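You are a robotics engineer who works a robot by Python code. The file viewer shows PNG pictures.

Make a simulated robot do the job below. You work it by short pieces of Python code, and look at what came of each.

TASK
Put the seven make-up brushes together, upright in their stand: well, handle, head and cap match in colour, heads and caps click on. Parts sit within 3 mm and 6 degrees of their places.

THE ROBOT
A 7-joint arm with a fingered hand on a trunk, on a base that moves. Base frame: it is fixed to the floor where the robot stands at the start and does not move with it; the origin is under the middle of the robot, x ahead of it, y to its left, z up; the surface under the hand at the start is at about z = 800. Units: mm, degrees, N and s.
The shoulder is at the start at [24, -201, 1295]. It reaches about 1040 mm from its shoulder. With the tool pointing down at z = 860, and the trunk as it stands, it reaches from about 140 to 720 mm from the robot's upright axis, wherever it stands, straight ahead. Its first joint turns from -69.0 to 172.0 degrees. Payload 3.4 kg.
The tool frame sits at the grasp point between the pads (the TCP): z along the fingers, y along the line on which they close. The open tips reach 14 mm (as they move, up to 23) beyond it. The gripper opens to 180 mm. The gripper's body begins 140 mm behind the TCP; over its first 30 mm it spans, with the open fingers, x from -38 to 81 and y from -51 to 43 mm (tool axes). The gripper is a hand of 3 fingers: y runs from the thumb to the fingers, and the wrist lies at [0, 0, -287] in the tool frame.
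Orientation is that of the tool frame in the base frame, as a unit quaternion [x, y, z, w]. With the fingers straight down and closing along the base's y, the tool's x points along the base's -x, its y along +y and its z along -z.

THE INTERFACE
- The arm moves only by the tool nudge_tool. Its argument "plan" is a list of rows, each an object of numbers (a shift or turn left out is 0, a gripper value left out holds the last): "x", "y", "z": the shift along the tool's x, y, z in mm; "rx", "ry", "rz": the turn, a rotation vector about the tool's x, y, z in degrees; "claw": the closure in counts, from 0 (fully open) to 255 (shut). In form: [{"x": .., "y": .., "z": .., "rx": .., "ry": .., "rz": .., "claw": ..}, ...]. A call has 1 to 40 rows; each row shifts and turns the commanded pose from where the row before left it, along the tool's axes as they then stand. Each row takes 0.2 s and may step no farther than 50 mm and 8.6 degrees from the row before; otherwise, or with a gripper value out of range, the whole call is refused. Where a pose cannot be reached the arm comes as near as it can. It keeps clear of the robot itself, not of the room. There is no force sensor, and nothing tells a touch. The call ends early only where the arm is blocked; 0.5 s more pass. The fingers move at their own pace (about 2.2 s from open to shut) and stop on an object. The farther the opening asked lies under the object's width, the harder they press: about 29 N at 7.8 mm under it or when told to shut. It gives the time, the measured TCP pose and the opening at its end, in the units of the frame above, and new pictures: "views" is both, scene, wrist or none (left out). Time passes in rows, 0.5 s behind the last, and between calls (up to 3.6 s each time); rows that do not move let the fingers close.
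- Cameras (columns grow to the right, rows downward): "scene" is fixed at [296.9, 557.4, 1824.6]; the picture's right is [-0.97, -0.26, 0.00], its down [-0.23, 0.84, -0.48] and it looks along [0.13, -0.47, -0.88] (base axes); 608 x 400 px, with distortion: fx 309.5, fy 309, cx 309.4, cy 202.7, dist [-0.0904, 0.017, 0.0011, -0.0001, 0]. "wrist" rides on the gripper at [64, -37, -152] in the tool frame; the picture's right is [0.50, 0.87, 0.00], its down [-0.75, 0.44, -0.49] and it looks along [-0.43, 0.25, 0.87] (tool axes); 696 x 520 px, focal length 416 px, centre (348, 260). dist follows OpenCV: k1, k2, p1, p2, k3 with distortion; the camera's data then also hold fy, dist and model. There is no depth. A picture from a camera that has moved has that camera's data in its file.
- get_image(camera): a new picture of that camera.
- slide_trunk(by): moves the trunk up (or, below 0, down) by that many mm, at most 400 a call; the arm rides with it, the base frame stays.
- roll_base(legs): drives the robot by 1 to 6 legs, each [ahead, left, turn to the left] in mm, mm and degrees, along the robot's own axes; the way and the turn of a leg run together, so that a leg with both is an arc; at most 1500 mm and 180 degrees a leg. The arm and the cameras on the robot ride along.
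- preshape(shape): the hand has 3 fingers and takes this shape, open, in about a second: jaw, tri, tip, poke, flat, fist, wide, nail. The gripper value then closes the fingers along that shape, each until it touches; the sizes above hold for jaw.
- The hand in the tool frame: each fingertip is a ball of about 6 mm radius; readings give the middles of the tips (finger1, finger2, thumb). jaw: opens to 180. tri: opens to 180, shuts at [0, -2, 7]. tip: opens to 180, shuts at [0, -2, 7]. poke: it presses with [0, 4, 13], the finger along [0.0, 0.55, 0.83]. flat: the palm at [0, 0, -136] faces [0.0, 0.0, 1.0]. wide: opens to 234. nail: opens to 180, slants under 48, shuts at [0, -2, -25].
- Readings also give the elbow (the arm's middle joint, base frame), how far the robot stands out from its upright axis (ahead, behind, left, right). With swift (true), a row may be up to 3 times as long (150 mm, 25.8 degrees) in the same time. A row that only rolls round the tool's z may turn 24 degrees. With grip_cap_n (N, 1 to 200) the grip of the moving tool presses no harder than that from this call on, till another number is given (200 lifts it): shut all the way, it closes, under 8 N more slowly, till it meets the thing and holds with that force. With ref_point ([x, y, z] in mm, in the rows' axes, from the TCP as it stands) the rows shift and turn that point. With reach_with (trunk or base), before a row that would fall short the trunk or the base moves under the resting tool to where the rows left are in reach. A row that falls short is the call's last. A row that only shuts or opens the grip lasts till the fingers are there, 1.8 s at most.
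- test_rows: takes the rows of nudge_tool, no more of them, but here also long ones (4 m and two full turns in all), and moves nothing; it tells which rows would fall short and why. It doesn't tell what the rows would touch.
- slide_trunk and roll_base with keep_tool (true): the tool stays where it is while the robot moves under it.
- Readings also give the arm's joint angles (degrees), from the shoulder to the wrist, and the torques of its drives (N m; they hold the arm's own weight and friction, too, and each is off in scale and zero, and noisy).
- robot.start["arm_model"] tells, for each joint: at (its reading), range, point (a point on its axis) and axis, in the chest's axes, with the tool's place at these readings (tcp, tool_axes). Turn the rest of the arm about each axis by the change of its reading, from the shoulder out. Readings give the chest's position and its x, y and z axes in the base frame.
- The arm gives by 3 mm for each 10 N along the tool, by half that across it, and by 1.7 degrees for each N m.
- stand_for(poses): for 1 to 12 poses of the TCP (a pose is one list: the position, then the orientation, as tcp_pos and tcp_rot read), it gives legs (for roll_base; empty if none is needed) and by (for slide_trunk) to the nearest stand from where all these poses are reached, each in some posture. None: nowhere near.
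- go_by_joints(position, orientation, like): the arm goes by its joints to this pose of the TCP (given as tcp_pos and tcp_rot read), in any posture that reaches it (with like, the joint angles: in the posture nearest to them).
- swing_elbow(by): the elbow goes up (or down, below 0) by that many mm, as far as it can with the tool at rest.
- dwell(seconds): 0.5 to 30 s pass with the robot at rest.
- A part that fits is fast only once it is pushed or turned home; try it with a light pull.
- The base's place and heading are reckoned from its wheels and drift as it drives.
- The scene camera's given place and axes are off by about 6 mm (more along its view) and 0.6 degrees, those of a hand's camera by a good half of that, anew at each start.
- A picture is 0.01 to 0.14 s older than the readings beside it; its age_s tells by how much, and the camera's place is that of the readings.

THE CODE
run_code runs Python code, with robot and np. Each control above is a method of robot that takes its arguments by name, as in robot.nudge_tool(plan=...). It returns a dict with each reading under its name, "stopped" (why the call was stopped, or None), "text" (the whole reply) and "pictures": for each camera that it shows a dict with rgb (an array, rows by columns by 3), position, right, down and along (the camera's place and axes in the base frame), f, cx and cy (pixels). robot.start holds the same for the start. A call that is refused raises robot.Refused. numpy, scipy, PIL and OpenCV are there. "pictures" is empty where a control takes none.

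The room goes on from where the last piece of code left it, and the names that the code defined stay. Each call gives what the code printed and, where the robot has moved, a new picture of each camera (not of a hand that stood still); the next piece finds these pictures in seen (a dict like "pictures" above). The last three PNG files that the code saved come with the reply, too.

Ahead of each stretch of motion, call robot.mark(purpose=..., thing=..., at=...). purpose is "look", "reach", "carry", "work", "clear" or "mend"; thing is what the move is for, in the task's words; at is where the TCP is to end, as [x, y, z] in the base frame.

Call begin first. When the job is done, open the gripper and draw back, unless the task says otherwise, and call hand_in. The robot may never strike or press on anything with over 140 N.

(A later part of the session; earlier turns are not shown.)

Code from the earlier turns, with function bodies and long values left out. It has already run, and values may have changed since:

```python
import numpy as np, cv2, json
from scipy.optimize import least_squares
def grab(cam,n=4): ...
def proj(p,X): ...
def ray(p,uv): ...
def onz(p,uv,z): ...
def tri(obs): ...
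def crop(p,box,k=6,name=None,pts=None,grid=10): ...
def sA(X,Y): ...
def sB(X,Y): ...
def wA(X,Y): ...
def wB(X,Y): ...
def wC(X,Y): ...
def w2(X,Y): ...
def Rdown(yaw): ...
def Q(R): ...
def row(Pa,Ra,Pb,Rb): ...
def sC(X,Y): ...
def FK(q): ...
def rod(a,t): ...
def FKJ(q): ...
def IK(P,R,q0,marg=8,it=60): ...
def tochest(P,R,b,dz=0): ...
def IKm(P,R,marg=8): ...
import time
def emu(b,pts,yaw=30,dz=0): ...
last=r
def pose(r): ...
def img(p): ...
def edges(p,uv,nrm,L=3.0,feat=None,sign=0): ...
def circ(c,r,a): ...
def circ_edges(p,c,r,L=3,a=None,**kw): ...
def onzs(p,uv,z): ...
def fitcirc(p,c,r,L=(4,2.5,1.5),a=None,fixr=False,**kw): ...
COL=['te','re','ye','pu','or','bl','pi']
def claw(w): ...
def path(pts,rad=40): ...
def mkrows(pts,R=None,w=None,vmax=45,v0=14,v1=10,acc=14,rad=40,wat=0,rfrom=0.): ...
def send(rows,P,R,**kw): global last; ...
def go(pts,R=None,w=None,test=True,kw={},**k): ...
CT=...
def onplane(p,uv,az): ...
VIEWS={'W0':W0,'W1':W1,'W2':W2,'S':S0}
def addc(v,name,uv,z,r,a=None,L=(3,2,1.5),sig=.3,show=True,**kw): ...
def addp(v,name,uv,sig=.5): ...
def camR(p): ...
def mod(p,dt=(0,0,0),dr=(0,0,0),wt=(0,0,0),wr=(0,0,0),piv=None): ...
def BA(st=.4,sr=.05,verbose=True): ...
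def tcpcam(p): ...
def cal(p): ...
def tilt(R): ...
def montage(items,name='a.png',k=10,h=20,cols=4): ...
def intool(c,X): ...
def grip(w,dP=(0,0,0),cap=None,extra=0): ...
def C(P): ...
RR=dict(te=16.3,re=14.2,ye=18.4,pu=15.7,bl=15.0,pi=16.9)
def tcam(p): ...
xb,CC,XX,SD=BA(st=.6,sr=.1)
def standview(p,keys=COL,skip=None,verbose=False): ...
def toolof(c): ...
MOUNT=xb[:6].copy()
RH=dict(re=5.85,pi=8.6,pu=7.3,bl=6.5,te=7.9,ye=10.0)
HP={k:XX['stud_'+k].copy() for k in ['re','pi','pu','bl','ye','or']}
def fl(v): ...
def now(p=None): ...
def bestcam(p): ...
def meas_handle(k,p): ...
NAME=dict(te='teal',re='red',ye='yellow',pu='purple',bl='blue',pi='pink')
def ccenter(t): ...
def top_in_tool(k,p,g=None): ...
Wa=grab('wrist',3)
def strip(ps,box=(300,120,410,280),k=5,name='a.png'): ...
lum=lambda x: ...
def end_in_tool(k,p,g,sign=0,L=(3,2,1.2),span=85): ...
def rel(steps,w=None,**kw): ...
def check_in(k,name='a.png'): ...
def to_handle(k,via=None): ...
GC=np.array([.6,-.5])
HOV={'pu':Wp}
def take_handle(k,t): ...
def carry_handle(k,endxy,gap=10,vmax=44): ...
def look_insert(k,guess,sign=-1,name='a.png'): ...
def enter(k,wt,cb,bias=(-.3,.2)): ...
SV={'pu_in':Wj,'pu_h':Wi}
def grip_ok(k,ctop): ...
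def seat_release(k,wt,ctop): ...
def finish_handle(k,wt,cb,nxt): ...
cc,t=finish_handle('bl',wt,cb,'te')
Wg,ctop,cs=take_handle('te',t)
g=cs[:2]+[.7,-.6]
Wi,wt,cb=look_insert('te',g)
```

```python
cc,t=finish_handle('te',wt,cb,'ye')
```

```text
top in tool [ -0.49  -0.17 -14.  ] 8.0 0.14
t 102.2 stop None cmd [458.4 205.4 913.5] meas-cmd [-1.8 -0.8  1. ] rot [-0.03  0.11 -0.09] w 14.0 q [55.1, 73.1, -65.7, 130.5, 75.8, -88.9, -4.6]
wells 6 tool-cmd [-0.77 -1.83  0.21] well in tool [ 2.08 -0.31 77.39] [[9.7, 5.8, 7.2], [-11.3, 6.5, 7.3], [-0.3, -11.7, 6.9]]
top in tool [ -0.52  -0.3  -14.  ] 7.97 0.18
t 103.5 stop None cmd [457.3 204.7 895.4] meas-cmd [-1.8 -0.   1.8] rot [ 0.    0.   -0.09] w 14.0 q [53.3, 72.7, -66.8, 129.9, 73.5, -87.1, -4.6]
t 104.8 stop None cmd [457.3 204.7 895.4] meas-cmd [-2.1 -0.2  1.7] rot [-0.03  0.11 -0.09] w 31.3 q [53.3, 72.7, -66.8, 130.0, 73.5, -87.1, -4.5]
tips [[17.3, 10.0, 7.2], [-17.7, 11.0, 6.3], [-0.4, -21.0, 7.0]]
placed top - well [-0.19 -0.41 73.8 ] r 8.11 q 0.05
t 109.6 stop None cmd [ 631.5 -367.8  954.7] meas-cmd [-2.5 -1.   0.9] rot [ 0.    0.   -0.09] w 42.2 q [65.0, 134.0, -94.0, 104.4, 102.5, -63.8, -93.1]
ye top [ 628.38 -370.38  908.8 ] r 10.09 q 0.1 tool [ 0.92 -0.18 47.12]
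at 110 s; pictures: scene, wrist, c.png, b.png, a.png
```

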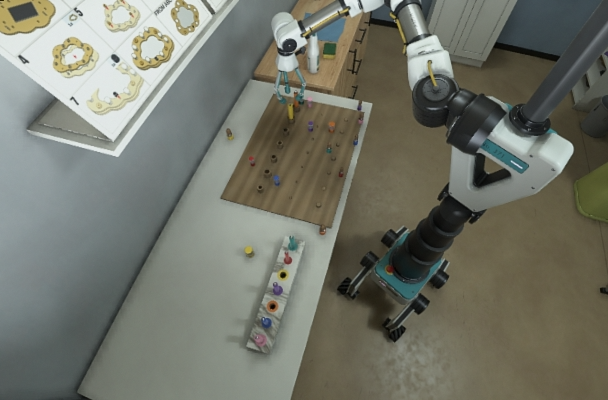

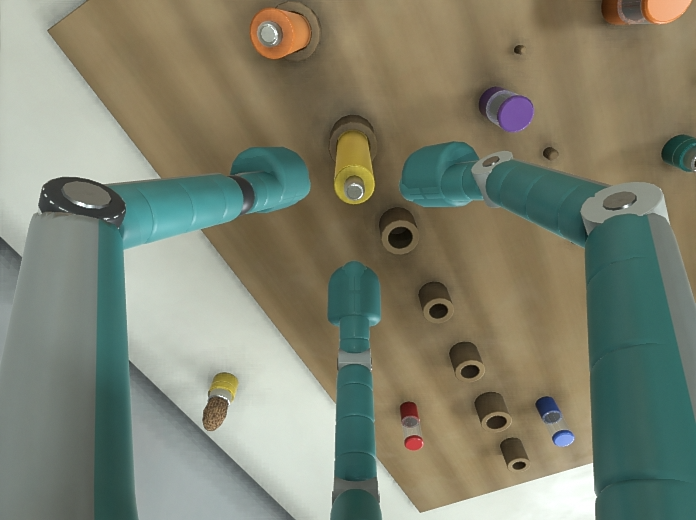

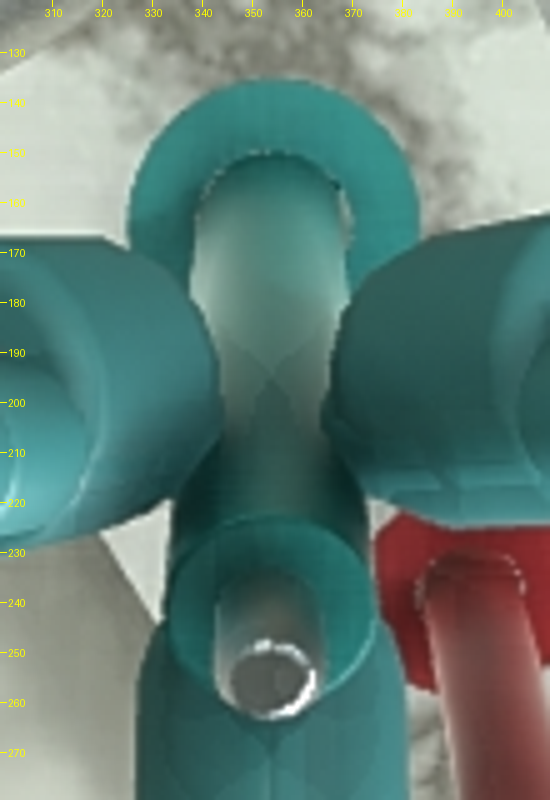

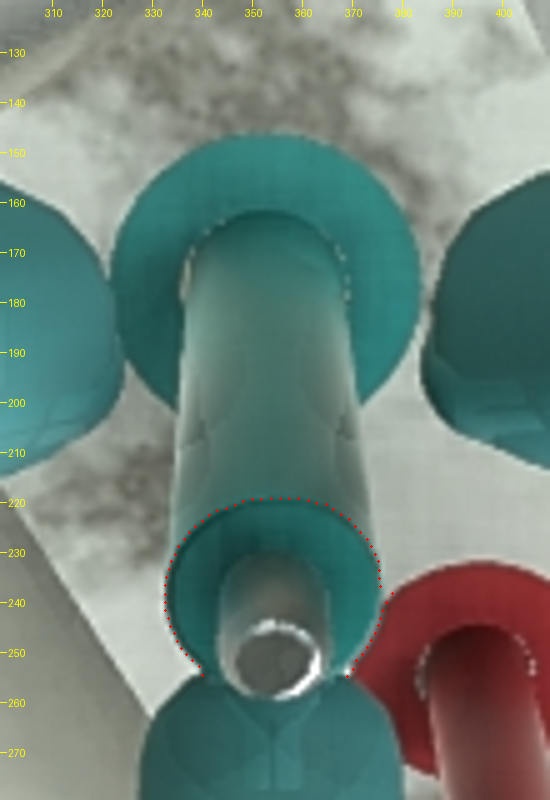

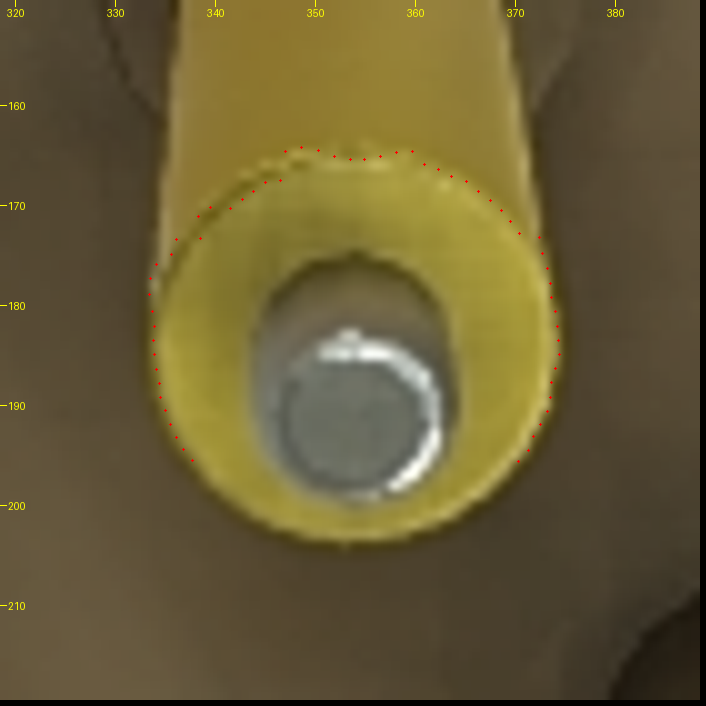

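```python
RH['ye']=10.1
Wg,ctop,cs=take_handle('ye',t);crop(Wg,(300,120,410,280),5,'b.png');HOV['ye_g']=Wg
assert grip_ok('ye',ctop)
g=cs[:2]+[1.2,-1.0]
r=carry_handle('ye',g)
Wi,wt,cb=look_insert('ye',g)
```

```text
t 112.1 stop None cmd [ 631.  -367.7  893.6] meas-cmd [-3.9 -0.9  2.2] rot [ 0.    0.   -0.09] w 17.9 q [66.5, 130.0, -102.6, 102.8, 99.8, -56.3, -91.9]
[[12.8, 7.2, 7.0], [-13.2, 8.4, 7.4], [0.6, -13.0, 7.5]] (array([-0.5,  1.4]), np.float64(14.5))
top in tool [  0.83   0.56 -14.  ] 10.17 0.11
socket [-0.18 -0.26 63.  ] 0.13
t 118.2 stop None cmd [460.6 308.8 930.7] meas-cmd [-1.4 -0.5  2.7] rot [ 0.    0.   -0.09] w 18.7 q [63.5, 57.7, -67.5, 116.6, 76.6, -95.5, -4.7]
wells 5 tool-cmd [-0.94 -2.09  1.12] tilt [-0.14 -0.18] well in tool [ 0.52 -0.52 95.32] [[12.8, 7.2, 7.0], [-12.5, 7.1, 6.9], [0.0, -13.8, 6.5]]
top in tool [  0.41  -0.71 -14.  ] 10.09 0.08
end [ 0.54 -1.38 81.5 ] 0.05
corr [-0.03  0.86 13.82]
at 118 s; pictures: scene, wrist, b.png, a.png
```

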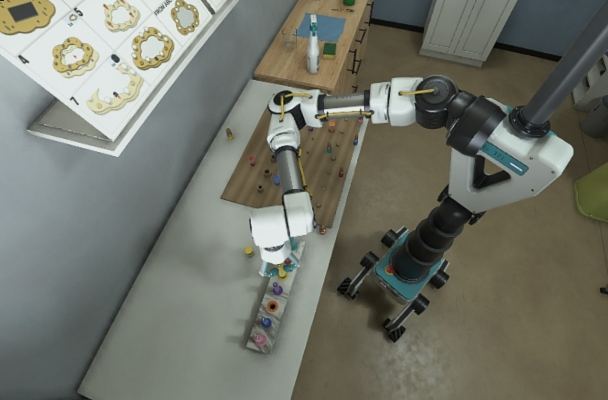

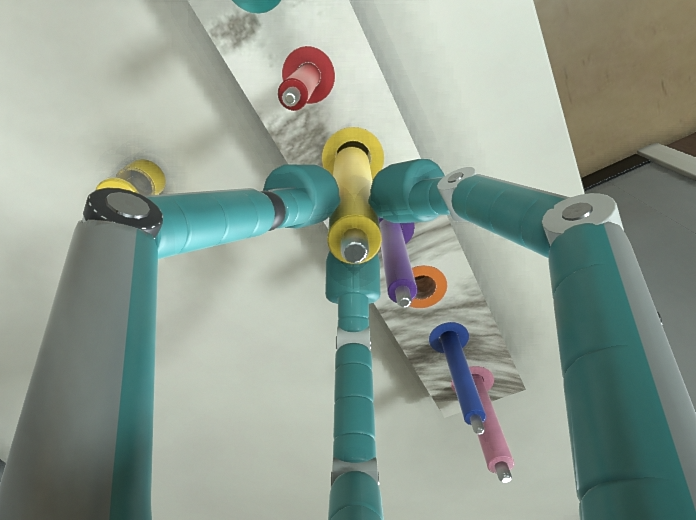

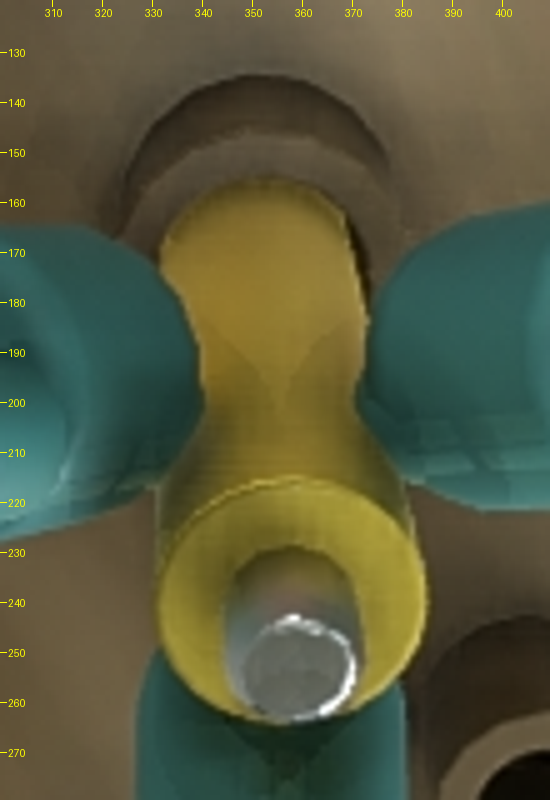

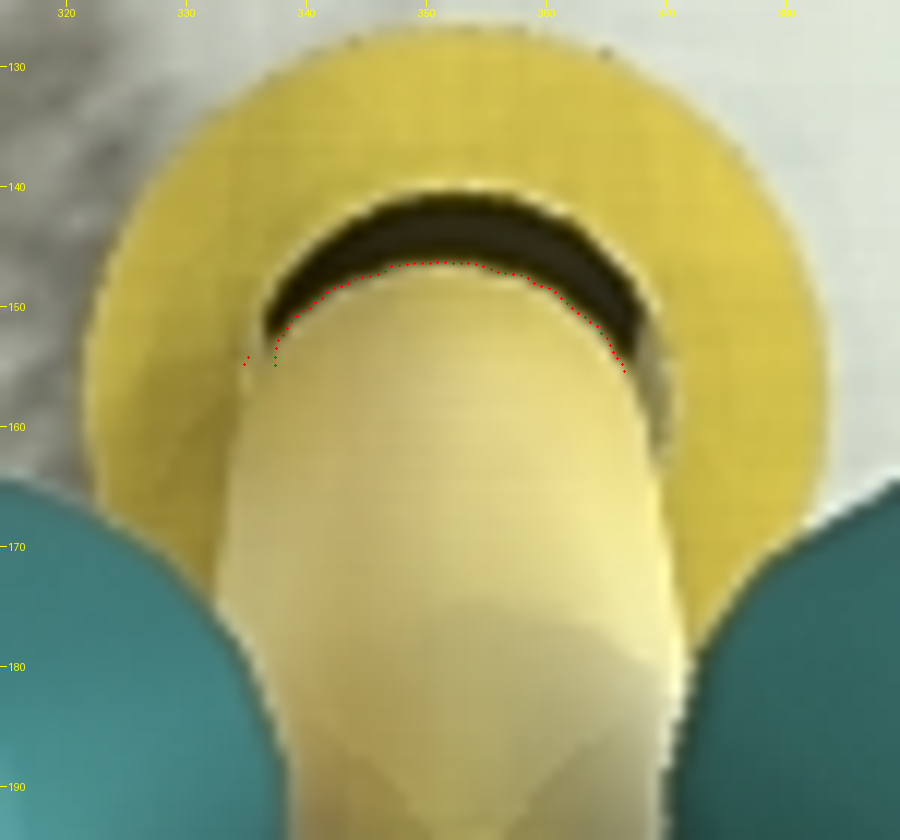

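```python
cc,t=finish_handle('ye',wt,cb,'or')
```

```text
top in tool [  0.41  -0.71 -14.  ] 10.09 0.08
t 119.7 stop None cmd [460.1 309.3 912.9] meas-cmd [-2.2 -0.6  1.5] rot [-0.03  0.11 -0.09] w 18.7 q [61.9, 57.3, -68.3, 115.8, 74.8, -93.8, -5.0]
wells 6 tool-cmd [-1.16 -2.1  -0.36] well in tool [ 0.13 -1.41 76.02] [[12.4, 6.3, 5.7], [-14.5, 6.4, 5.6], [0.0, -13.8, 6.5]]
top in tool [  0.3   -0.91 -14.  ] 10.14 0.08
t 121.0 stop None cmd [460.3 309.1 896.2] meas-cmd [-1.8  0.4  2. ] rot [-0.03  0.11 -0.09] w 18.9 q [60.5, 57.0, -69.0, 114.9, 73.2, -92.4, -5.4]
t 122.3 stop None cmd [460.3 309.1 896.2] meas-cmd [-0.8 -0.5  1.5] rot [-0.03  0.11 -0.09] w 33.5 q [60.5, 57.0, -69.0, 114.9, 73.2, -92.3, -5.4]
tips [[19.7, 12.3, 7.1], [-19.6, 11.4, 7.7], [-0.3, -23.0, 7.2]]
placed top - well [ 0.12  0.79 73.8 ] r 10.17 q 0.09
t 127.8 stop None cmd [ 627.1 -443.   954.7] meas-cmd [-3.1 -1.9  1.9] rot [ 0.    0.   -0.09] w 40.5 q [69.6, 135.8, -97.7, 95.3, 103.8, -66.4, -104.4]
or top [ 625.74 -445.43  908.8 ] r 9.32 q 0.15 tool [-0.96 -0.61 47.4 ]
at 128 s; pictures: scene, wrist, c.png, b.png, a.png
```

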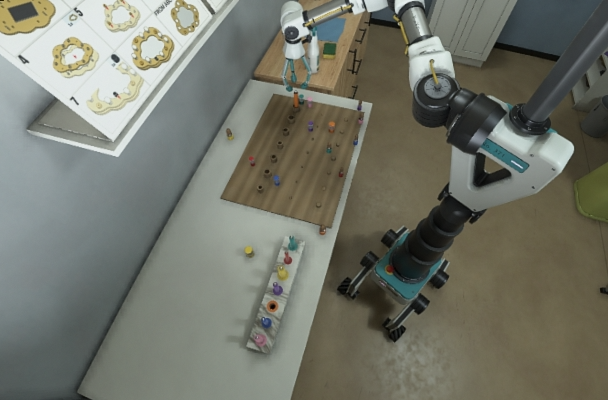

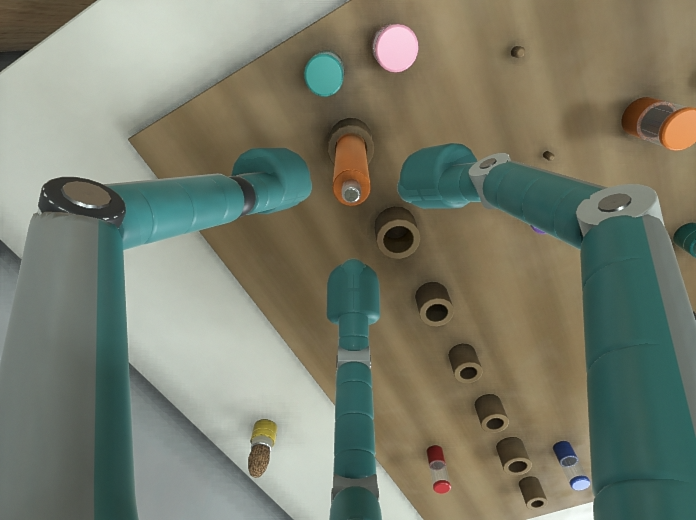

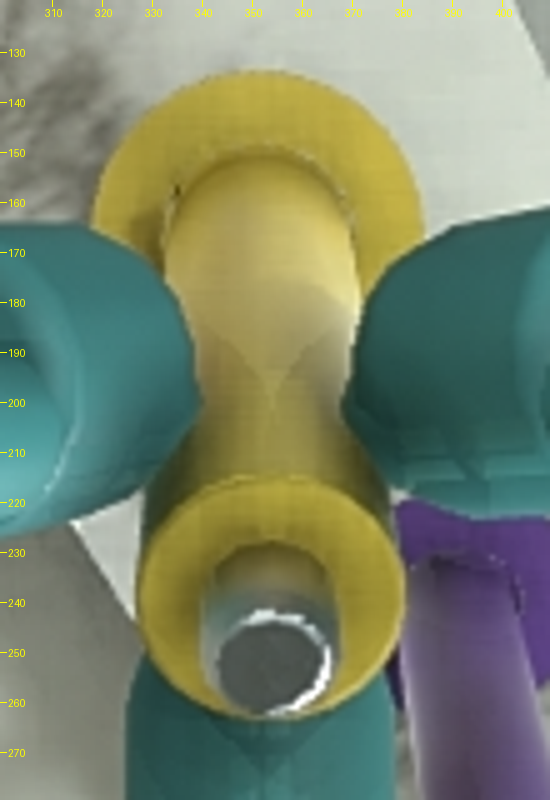

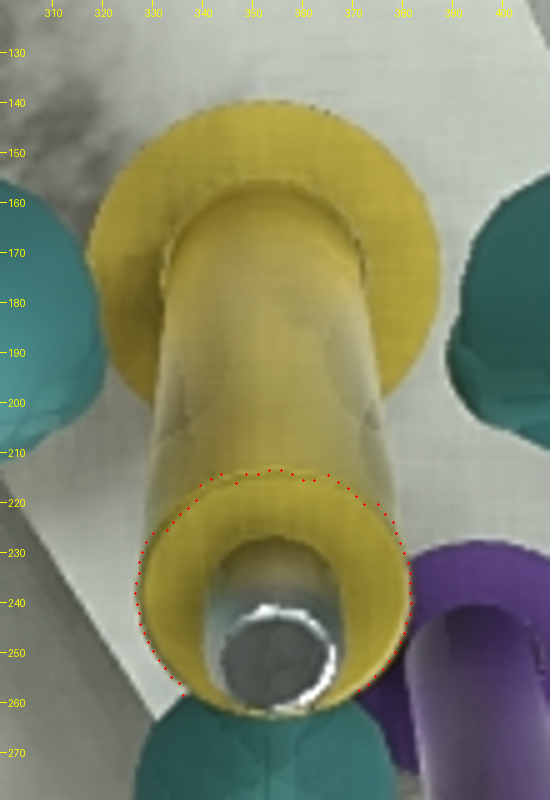

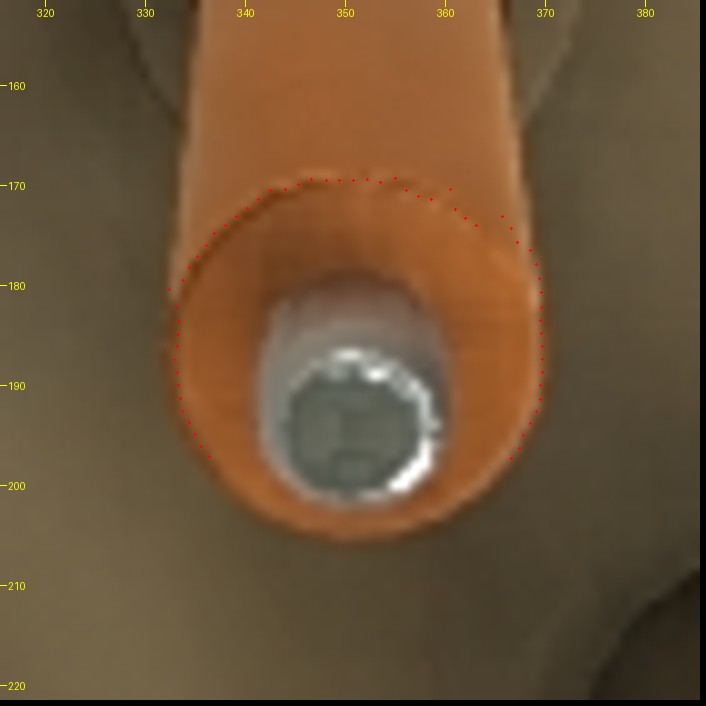

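```python
RH['or']=9.35
Wg,ctop,cs=take_handle('or',t);crop(Wg,(300,120,410,280),5,'b.png');HOV['or_g']=Wg
assert grip_ok('or',ctop)
g=cs[:2]+[1.2,-1.0]
r=carry_handle('or',g)
Wi,wt,cb=look_insert('or',g)
```

```text
t 130.4 stop None cmd [ 628.5 -442.3  893.3] meas-cmd [-1.  -0.9  2.2] rot [ 0.    0.   -0.09] w 17.9 q [72.7, 132.0, -106.3, 93.1, 101.7, -59.9, -103.8]
[[12.1, 7.1, 6.4], [-10.9, 6.7, 6.7], [0.0, -13.8, 7.3]] (array([ 0.7, -0.3]), np.float64(13.6))
top in tool [  0.57  -0.99 -14.  ] 9.51 0.1
socket [ 1.47 -0.19 63.  ] 0.11
t 137.4 stop None cmd [465.3 413.8 930.1] meas-cmd [-1.6  0.1  2.2] rot [ 0.28 -0.16 -0.09] w 17.4 q [68.8, 42.7, -70.2, 97.4, 74.0, -96.2, -9.0]
wells 3 tool-cmd [-0.64 -1.36 -0.06] tilt [0.24 0.13] well in tool [ 3.59 -1.08 94.13] [[11.0, 6.7, 7.4], [-12.6, 6.1, 7.2], [0.0, -13.8, 7.3]]
top in tool [ -0.43  -1.36 -14.  ] 9.49 0.07
end [ 3.2  -2.41 81.5 ] 0.06
corr [ 0.39  1.34 12.63]
at 137 s; pictures: scene, wrist, b.png, a.png
```

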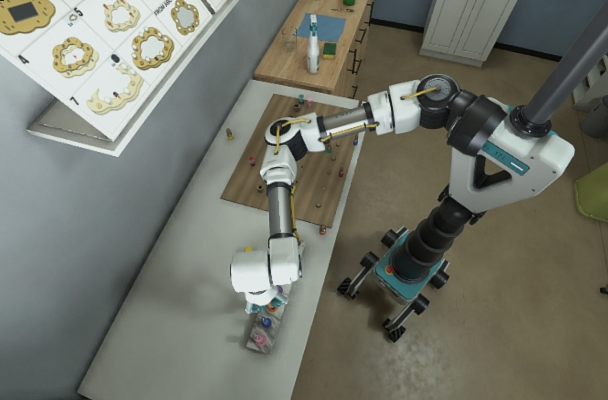

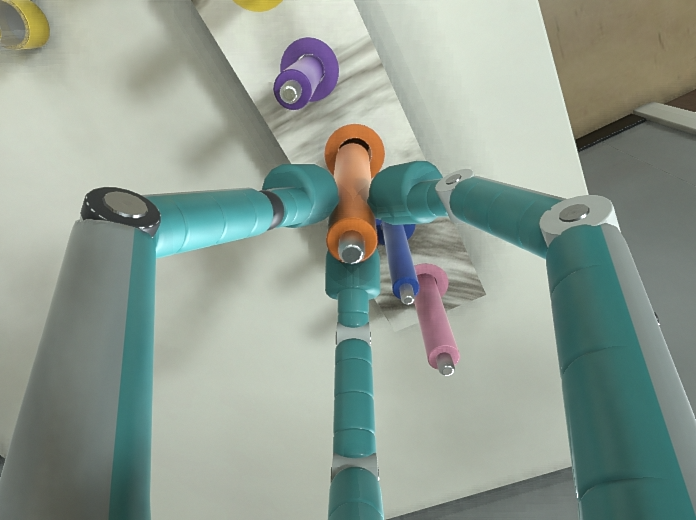

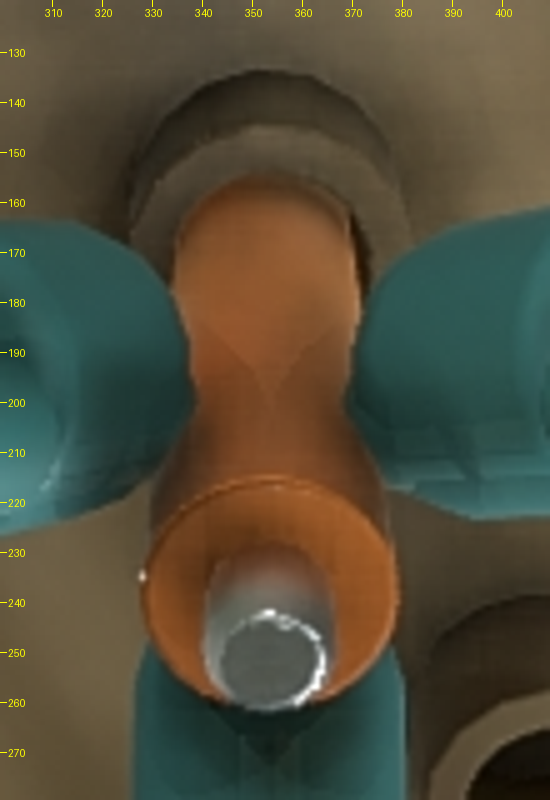

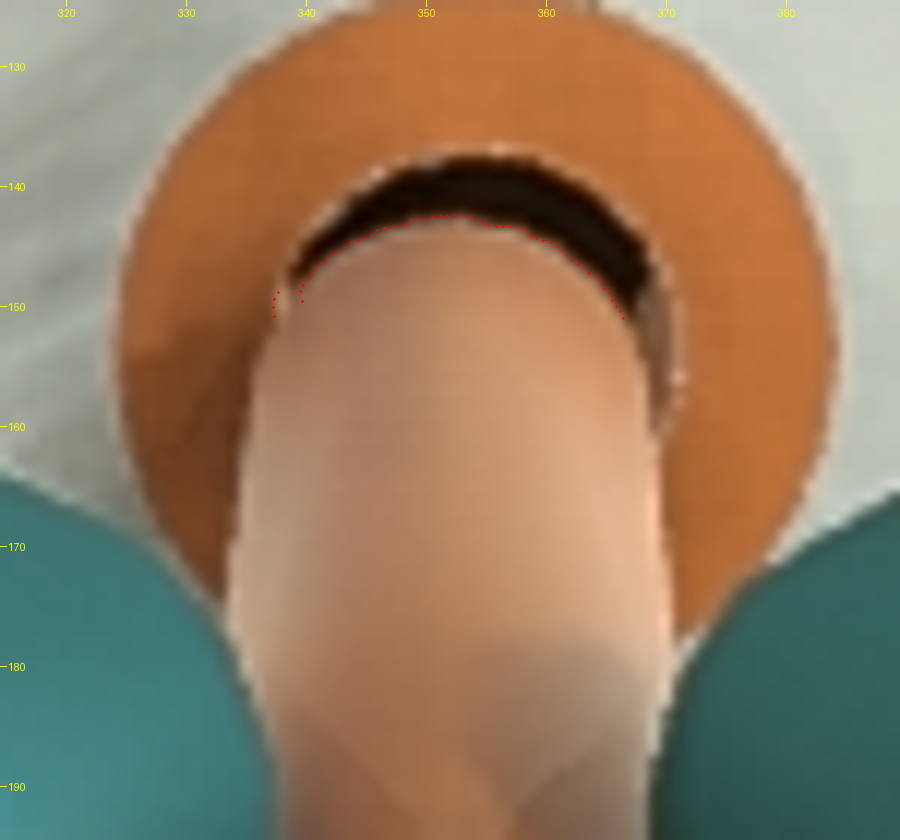

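```python
finish_handle('or',wt,cb,None)
montage([(HOV['te'],(168,345)),(HOV['ye'],(220,402)),(HOV['or'],(261,448)),(HOV['te_g'],proj(cal(HOV['te_g']),[858,-218,835])[0]),(HOV['ye_g'],proj(cal(HOV['ye_g']),[858,-218,835])[0]),(HOV['or_g'],proj(cal(HOV['or_g']),[858,-218,835])[0])],k=7,h=40,cols=3)
```

```text
top in tool [ -0.43  -1.36 -14.  ] 9.49 0.07
t 138.9 stop None cmd [464.1 414.4 913.4] meas-cmd [-1.8 -0.2  1. ] rot [ 0.25 -0.05 -0.09] w 18.5 q [67.5, 42.3, -70.8, 96.7, 72.9, -94.8, -9.4]
wells 4 tool-cmd [-0.54 -1.51 -0.29] well in tool [ 2.73 -2.13 77.27] [[11.0, 6.7, 7.4], [-11.6, 6.3, 5.6], [-0.3, -15.5, 8.0]]
top in tool [  0.1  -1.9 -14. ] 9.55 0.06
t 140.0 stop None cmd [463.  413.7 895.5] meas-cmd [-1.4  0.2  0.5] rot [ 0.25 -0.05 -0.09] w 18.5 q [66.0, 42.0, -71.4, 96.0, 71.6, -93.3, -9.6]
t 141.3 stop None cmd [463.  413.7 895.5] meas-cmd [-1.4  0.3  0.5] rot [ 0.28 -0.16 -0.09] w 33.9 q [66.0, 42.0, -71.3, 96.1, 71.5, -93.3, -9.6]
tips [[19.2, 11.4, 6.5], [-19.1, 10.4, 7.2], [-0.1, -22.0, 7.4]]
placed top - well [ 0.36  0.88 73.8 ] r 9.51 q 0.07
at 141 s; pictures: scene, wrist, c.png, b.png, a.png
```

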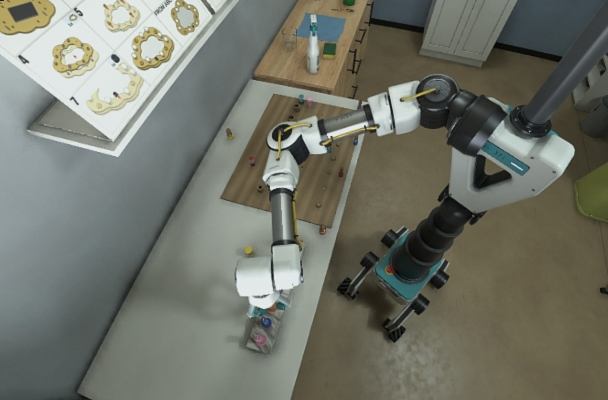

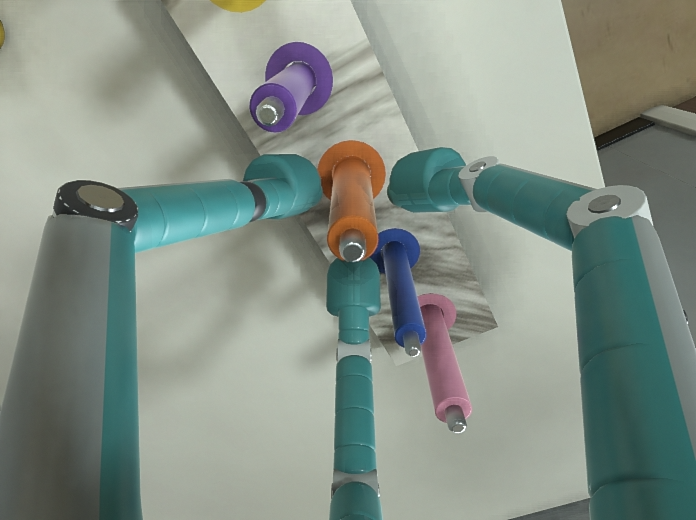

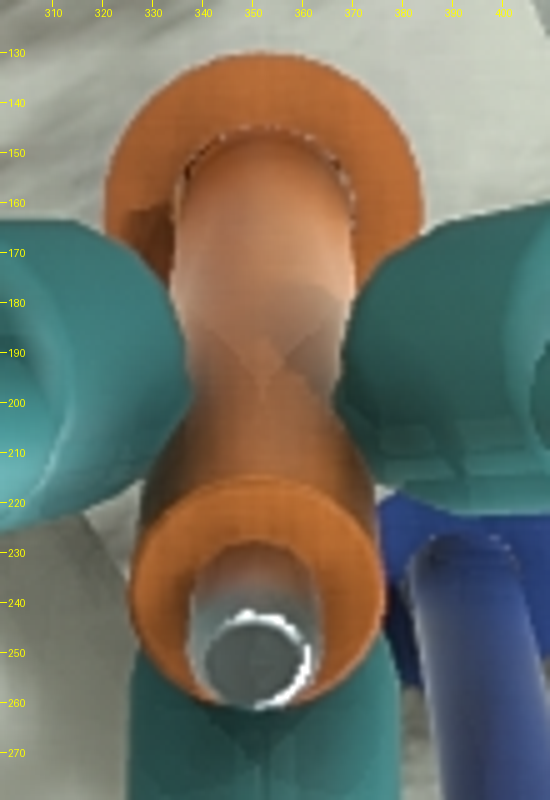

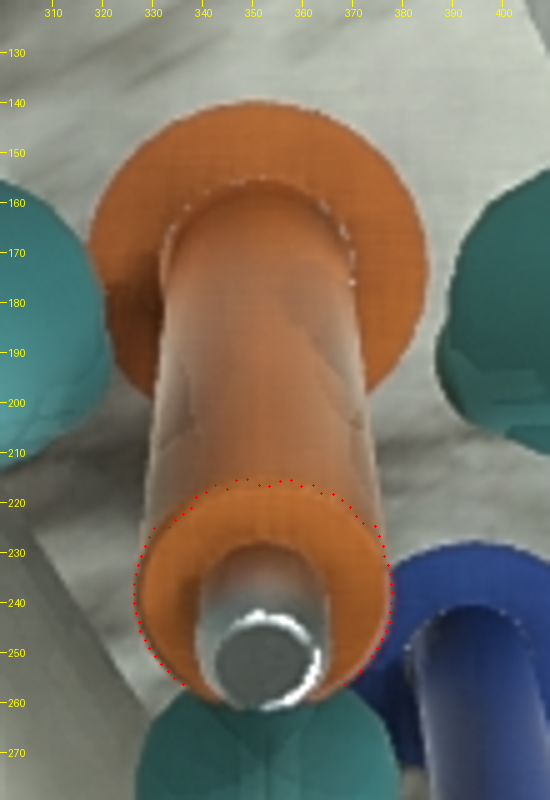

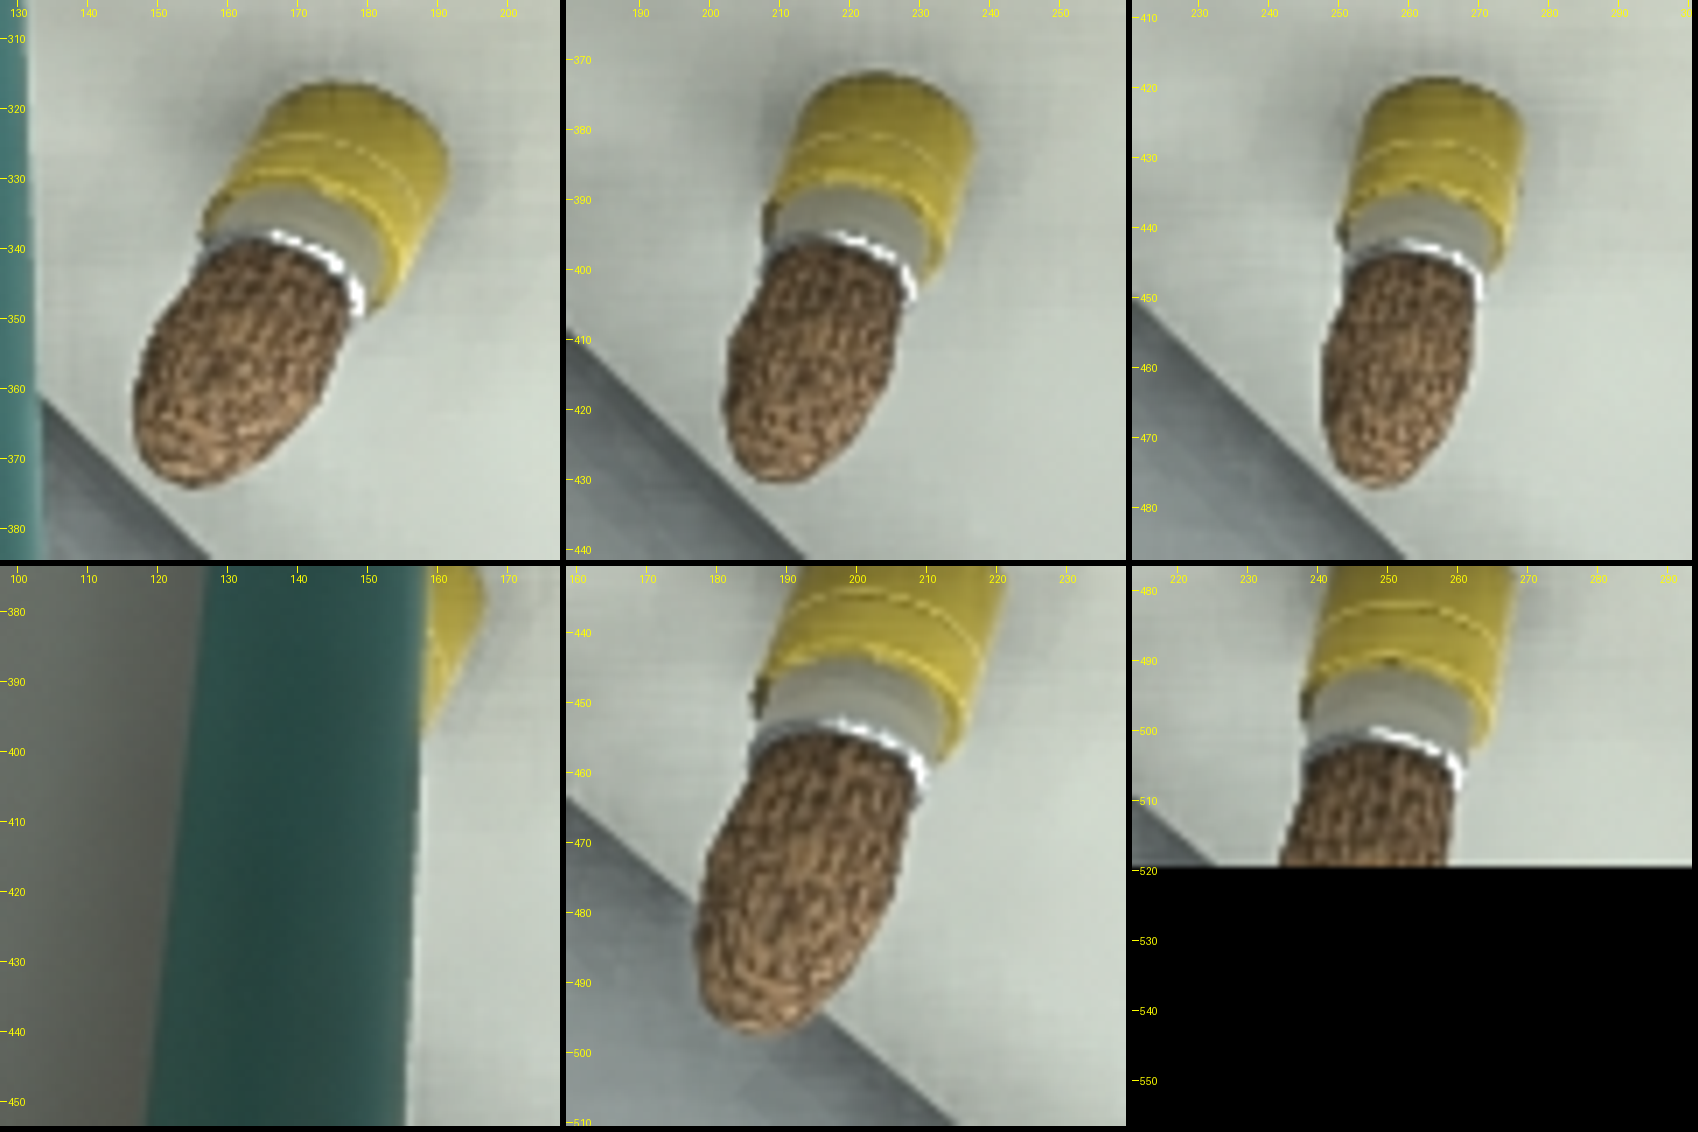

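```python
for k,p in HOV.items(): VIEWS['h_'+k]=p
for k,p in SV.items(): VIEWS['s_'+k]=p
VIEWS['h_pi']=Wa
def auto(v,name,X,r,L=(5,3,1.5),minfr=.75,sig=.3,fixr=False,a=None,tol=.35):
    p=VIEWS[v];c=cal(p);u=proj(c,X)[0]
    if not(22<u[0]<674 and 22<u[1]<498) or (np.array(X)-c['position'])@c['along']<50:return
    cc,rr,q,e=fitcirc(c,X,r,L=L,fixr=fixr,a=a)
    d=np.linalg.norm(cc-c['position'])/300
    res=np.abs(np.hypot(*(onzs(c,e,cc[2])-cc)[:,:2].T)-rr);fr=(res<tol*max(d,1)).mean()
    if fr>minfr and abs(rr-r)<.9:
        addp(v,name,proj(c,cc)[0],sig);return cc,rr,fr
RC=dict(re=8.9,bl=9.75,ye=13.3,pu=10.5,te=11.1,pi=11.8);RC['or']=12.5
order=['re','pi','pu','bl','te','ye','or']
for v in VIEWS:
    if v.startswith('h_'):
        k0=v.split('_')[1];out=[]
        for k in COL:
            o=auto(v,'cap_'+k,XX['cap_'+k]*[1,1,0]+[0,0,852],RC[k],L=(7,4,2,1.5),minfr=.6,sig=.5)
            if o: out.append(f'c{k}:{o[0][:2].round(1)} r{o[1]:.1f}')
        for k in order[:order.index(k0)]:
            X=HP[k].copy() if k!='pi' else XX['stud_pi'].copy();X[2]=832.2
            o=auto(v,'sock_'+k,X,RH[k]+1.1,minfr=.6,L=(3,2,1.5))
            if o: out.append(f's{k}:{o[0][:2].round(1)} r{o[1]:.1f}')
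        print(v,out)
    if v.startswith('s_'):
        print(v,[k for k in COL if auto(v,'well_'+k,XX['well_'+k],RR[k],fixr=True,minfr=.5,sig=.25)])
```

```text
h_pu ['cre:[ 712.3 -105.2] r9.2', 'cbl:[589.8 -40.8] r9.6', 'sre:[641.5   5.4] r6.8', 'spi:[638.7 -69.7] r9.6']
h_bl ['sre:[642.7   3.4] r6.7', 'spi:[640.  -71.4] r9.6', 'spu:[ 637.3 -146.4] r8.2']
h_te ['cbl:[589.9 -41.2] r9.8', 'sre:[641.8   5.7] r6.8', 'spi:[639.  -69.6] r9.6', 'spu:[ 636.2 -144.9] r8.3', 'sbl:[ 633.5 -220.2] r7.6']
h_te_g ['sre:[642.5   5.4] r6.8', 'spi:[639.8 -70. ] r9.6', 'spu:[ 637.1 -145.3] r8.2', 'sbl:[ 634.4 -220.5] r7.6']
h_ye ['cre:[ 713.8 -105.8] r8.7', 'cpu:[ 532.9 -342.8] r10.2', 'sre:[642.1   6.2] r6.7', 'spi:[639.2 -69.1] r9.5', 'spu:[ 636.5 -144.4] r8.2', 'sbl:[ 633.7 -219.7] r7.5', 'ste:[ 630.9 -294.9] r9.0']
h_ye_g ['cpu:[ 533. -343.] r10.3', 'spi:[638.8 -69.6] r9.6', 'spu:[ 636.1 -144.7] r8.2', 'sbl:[ 633.4 -219.8] r7.5', 'ste:[ 630.6 -294.9] r9.0']
h_or ['cte:[ 614.7 -493.8] r11.1', 'cre:[ 714.  -104.7] r8.9', 'cpi:[ 573.7 -484.9] r11.7', 'spi:[639.  -67.5] r9.6', 'spu:[ 636.3 -143.1] r8.1', 'sbl:[ 633.6 -218.7] r7.5', 'ste:[ 630.9 -294.3] r8.9', 'sye:[ 628.2 -369.8] r11.1']
h_or_g ['cte:[ 614.3 -494.4] r11.1', 'cpi:[ 572.9 -485. ] r11.5', 'spu:[ 636.7 -143. ] r8.2', 'sbl:[ 633.8 -218.8] r7.5', 'ste:[ 630.9 -294.4] r9.0', 'sye:[ 628. -370.] r11.2']
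s_pu_in ['ye', 'pu', 'or', 'bl']
s_pu_h ['ye', 'pu', 'bl']
s_pu_rel ['ye', 'pu', 'or', 'bl']
s_bl_h ['or', 'bl']
s_bl_in ['or', 'bl']
s_bl_rel ['or', 'bl']
s_te_h ['te', 'ye', 'pu', 'or', 'bl']
s_te_in ['te', 'ye', 'pu', 'or', 'bl']
s_te_rel ['te', 're', 'ye', 'pu', 'or', 'bl']
s_ye_h ['re', 'ye', 'or', 'bl']
s_ye_in ['re', 'ye', 'or', 'bl']
s_ye_rel ['re', 'ye', 'pu', 'or', 'bl']
s_or_h ['pu', 'or']
s_or_in ['pu', 'or', 'bl']
s_or_rel ['pu', 'or', 'bl']
h_pi ['cre:[ 714.6 -104.5] r8.8', 'cbl:[591.4 -41.2] r9.8']
at 141 s; pictures: none, as the robot has not moved
```

```python
t0=time.time();XXold=dict(XX);MOUNTold=MOUNT.copy()
xb,CC,XX2,SD=BA(st=.6,sr=.09);print(time.time()-t0)
for n in XX2:
    if n[:3] in('cap','wel','soc','top','tra'):print(n,XX2[n].round(1),SD[n].round(1),(XX2[n]-XX[n]).round(1) if n in XX else '')
```

```text
mount [-2.33  4.23  2.14  0.22 -0.11 -0.09] sd [0.63 0.66 2.1  0.1  0.12 0.08]
scene [-1.91 -1.74 -1.16  0.17  0.04  0.72] groups [ 0.4  -2.19 -0.36] cost 63.7
W0 [ 0.   -0.01  0.3   0.07 -0.01 -0.  ] rms 0.26
W1 [-0.45 -0.29  0.72  0.01  0.09  0.02] rms 0.16
W2 [ 0.04  0.28 -0.59  0.04  0.02  0.06] rms 0.21
W3 [ 0.19  0.4   0.18  0.   -0.11 -0.06] rms 0.17
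W5 [ 0.41  0.72  0.23  0.04 -0.04  0.04] rms 0.07
W6 [-0.17 -0.16 -0.12  0.    0.02  0.02] rms 0.08
h_pu [ 0.39 -0.28  0.13 -0.05 -0.05  0.01] rms 0.33
h_bl [-0.5   0.43  0.31  0.08  0.05  0.04] rms 0.05
h_te [ 0.15 -0.02 -0.   -0.01 -0.01 -0.01] rms 0.11
h_te_g [-0.4   0.21  0.05  0.02  0.03  0.  ] rms 0.04
h_ye [ 0.08 -0.1  -0.16 -0.   -0.    0.02] rms 0.09
h_ye_g [ 0.15 -0.41  0.28  0.02 -0.02 -0.03] rms 0.06
h_or [-0.13  0.09 -0.22 -0.07  0.03 -0.06] rms 0.14
h_or_g [ 0.3   0.21 -0.41 -0.03 -0.02  0.06] rms 0.11
s_pu_in [-0.15 -0.22 -0.36 -0.04  0.02 -0.05] rms 0.17
s_pu_h [ 0.3  -0.14  0.14 -0.02 -0.03 -0.01] rms 0.1
s_pu_rel [ 0.22  0.24 -0.27 -0.01 -0.01 -0.03] rms 0.14
s_bl_h [ 0.38 -0.23  0.32 -0.01 -0.04 -0.02] rms 0.1
s_bl_in [-0.3  -0.59  0.32 -0.03  0.02 -0.03] rms 0.16
s_bl_rel [-0.22  0.01 -0.42 -0.01  0.02 -0.01] rms 0.1
s_te_h [ 0.33 -0.77 -0.4  -0.12 -0.03 -0.03] rms 0.11
s_te_in [-0.31 -1.25 -0.74 -0.11  0.03  0.01] rms 0.14
s_te_rel [ 0.12  0.16  0.28  0.02 -0.01  0.  ] rms 0.1
s_ye_h [ 0.3   0.03 -0.38 -0.03 -0.02  0.03] rms 0.13
s_ye_in [-0.49  0.37  0.7   0.08  0.03  0.04] rms 0.07
s_ye_rel [ 0.7  -0.09 -0.16 -0.02 -0.05  0.03] rms 0.14
s_or_h [-0.02  0.23  0.26  0.03 -0.    0.  ] rms 0.08
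s_or_in [ 0.2   1.03 -0.41  0.04 -0.01 -0.01] rms 0.25
s_or_rel [-0.54  0.07  0.63  0.03  0.03 -0.01] rms 0.08
h_pi [-0.66 -0.1  -0.2  -0.    0.06 -0.03] rms 0.14
34.55598068237305
cap_bl [590.6 -41.2 851.8] [0.7 0.9 2.1] [ 0.2  0.3 -1. ]
cap_or [ 444.3 -360.4  852.6] [1.5 1.5 3.6] [-0.2 -0.  -0.2]
cap_pi [ 573.6 -485.   852.5] [0.8 0.9 2.7] [-0.3 -0.2  0.4]
cap_pu [ 533.2 -343.   851.5] [0.8 1.  2.4] [-0.1  0.5  0.1]
cap_re [ 714.4 -104.8  850.3] [0.7 0.9 2.1] [0.1 0.3 0.2]
cap_te [ 614.6 -494.2  852.5] [0.8 0.9 3. ] [-0.8 -0.8  0.9]
cap_ye [596.4 253.3 843.4] [0.7 1.2 2.4] [ 0.3  0.8 -0.8]
sock_bl [ 633.8 -220.7  832.8] [0.7 1.  2.2] 
sock_pi [639.4 -70.6 832.6] [0.7 1.  2.1] 
sock_pu [ 636.6 -145.7  832.7] [0.7 1.  2.1] 
sock_re [642.1   3.7 833. ] [0.7 0.9 2.1] [0.2 0.1 1.1]
sock_te [ 631.  -295.4  832.5] [0.7 1.1 2.3] 
sock_ye [ 628.1 -370.9  833.1] [0.8 1.8 3.5] 
top_re [642.3   3.8 908.6] [0.7 0.9 2.2] [ 0.2  0.3 -0.1]
tray1 [ 762.2 -524.6  808.4] [3.4 1.4 4.2] [-0.  -0.3  0.5]
tray2 [ 322.8 -509.2  810.6] [1.5 1.4 5.1] [-0.3 -0.1 -0.1]
tray3 [784.2  73.  808.4] [1.4 1.3 2.6] [ 0.5  0.3 -0.3]
tray4 [344.9  89.2 807.2] [1.5 1.1 3.8] [ 0.1  0.4 -0.5]
well_bl [464.4 462.8 835.5] [0.7 0.9 2.2] [0.1 0.2 0.1]
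well_or [462.6 410.6 835.7] [0.7 0.9 2.1] [ 0.1  0.7 -0.1]
well_pi [466.  514.8 835.4] [0.7 1.3 2.3] [ 0.2  0.4 -0. ]
well_pu [461.  358.5 835.9] [0.7 0.8 2.1] [0.1 0.2 0.3]
well_re [457.5 254.6 835.9] [0.7 0.8 2.1] [ 0.1  0.6 -0.3]
well_te [455.9 202.6 835.7] [0.7 0.8 2.1] [ 0.1  0.6 -0.6]
well_ye [459.2 306.4 836.3] [0.7 0.8 2.1] [-0.1  0.6 -0.2]
at 141 s; pictures: none, as the robot has not moved
```

```python
XX=XX2;MOUNT=xb[:6].copy();ct=mod(CT,MOUNT[:3],MOUNT[3:]);GC=GC+[0,0]
print(proj(ct,[0,0,7]))
def near_arc(c,X,span=80,n=40):
    d=c['position']-np.array(X);return np.arctan2(d[1],d[0])+np.radians(np.linspace(-span,span,n))
def fit_multi(views,X,r,span=80,L=(3,2,1.5),fixz=False,**kw):
    X=np.array(X,float)
    for l in L:
        E=[circ_edges(c,X,r,l,near_arc(c,X,span),**kw)[0] for c in views]
        def f(v):
            z=X[2] if fixz else v[2]
            return np.concatenate([np.hypot(*(onzs(c,e,z)[:,:2]-v[:2]).T)-v[3] for c,e in zip(views,E)])
        o=least_squares(f,np.r_[X,r],loss='cauchy',f_scale=.3);X[:2]=o.x[:2];r=o.x[3]
        if not fixz:X[2]=o.x[2]
    return X,r,np.median(abs(o.fun)),E
vs=[CC['h_te'],CC['h_ye'],CC['h_or'],CC['h_ye_g']]
X=tri([(vs[0],(177,327)),(vs[1],(225,381.5)),(vs[2],(264.5,427))])[0];print(X)
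X,r_,q,E=fit_multi(vs,X,13);print(X,r_,q)
YH=X.copy()
def hz(c,X,r,uv):  # height at which the near edge of a ring of radius r meets pixel uv
    d=c['position']-X;d[2]=0;d/=np.linalg.norm(d);zs=np.arange(-5,70,.1)
    P=proj(c,X+d*r+np.outer(zs,[0,0,1]));return round(zs[np.argmin(np.linalg.norm(P-uv,axis=1))],1)
c=vs[3];print([hz(c,YH,rr,uv) for rr,uv in [(r_,(201,434)),(r_,(199.5,441.8)),(11,(199.5,443.5)),(10.7,(198,452.5)),(0,(186,496.5))]])
c=vs[2];print([hz(c,YH,rr,uv) for rr,uv in [(r_,(263,427.7)),(r_,(262,433.7)),(10.7,(261,442)),(0,(256,477))]])
a=np.linspace(0,2*np.pi,40)
montage([(c,proj(c,YH+[0,0,25])[0],np.concatenate([proj(c,circ(YH+[0,0,h],rr,a)) for h,rr in [(0,r_),(18,r_),(27,11),(42,9.5)]])) for c in vs],k=8,h=45,cols=2)
```

```text
[[354.5295016  218.57711303]]
[ 861.13683489 -223.3909203   800.77269186]
[ 861.43770553 -222.28897346  798.93467311] 12.400525262123317 0.16257144275862512
[np.float64(12.6), np.float64(19.8), np.float64(20.3), np.float64(28.0), np.float64(57.7)]
[np.float64(11.9), np.float64(19.3), np.float64(27.8), np.float64(58.5)]
at 141 s; pictures: a.png
```

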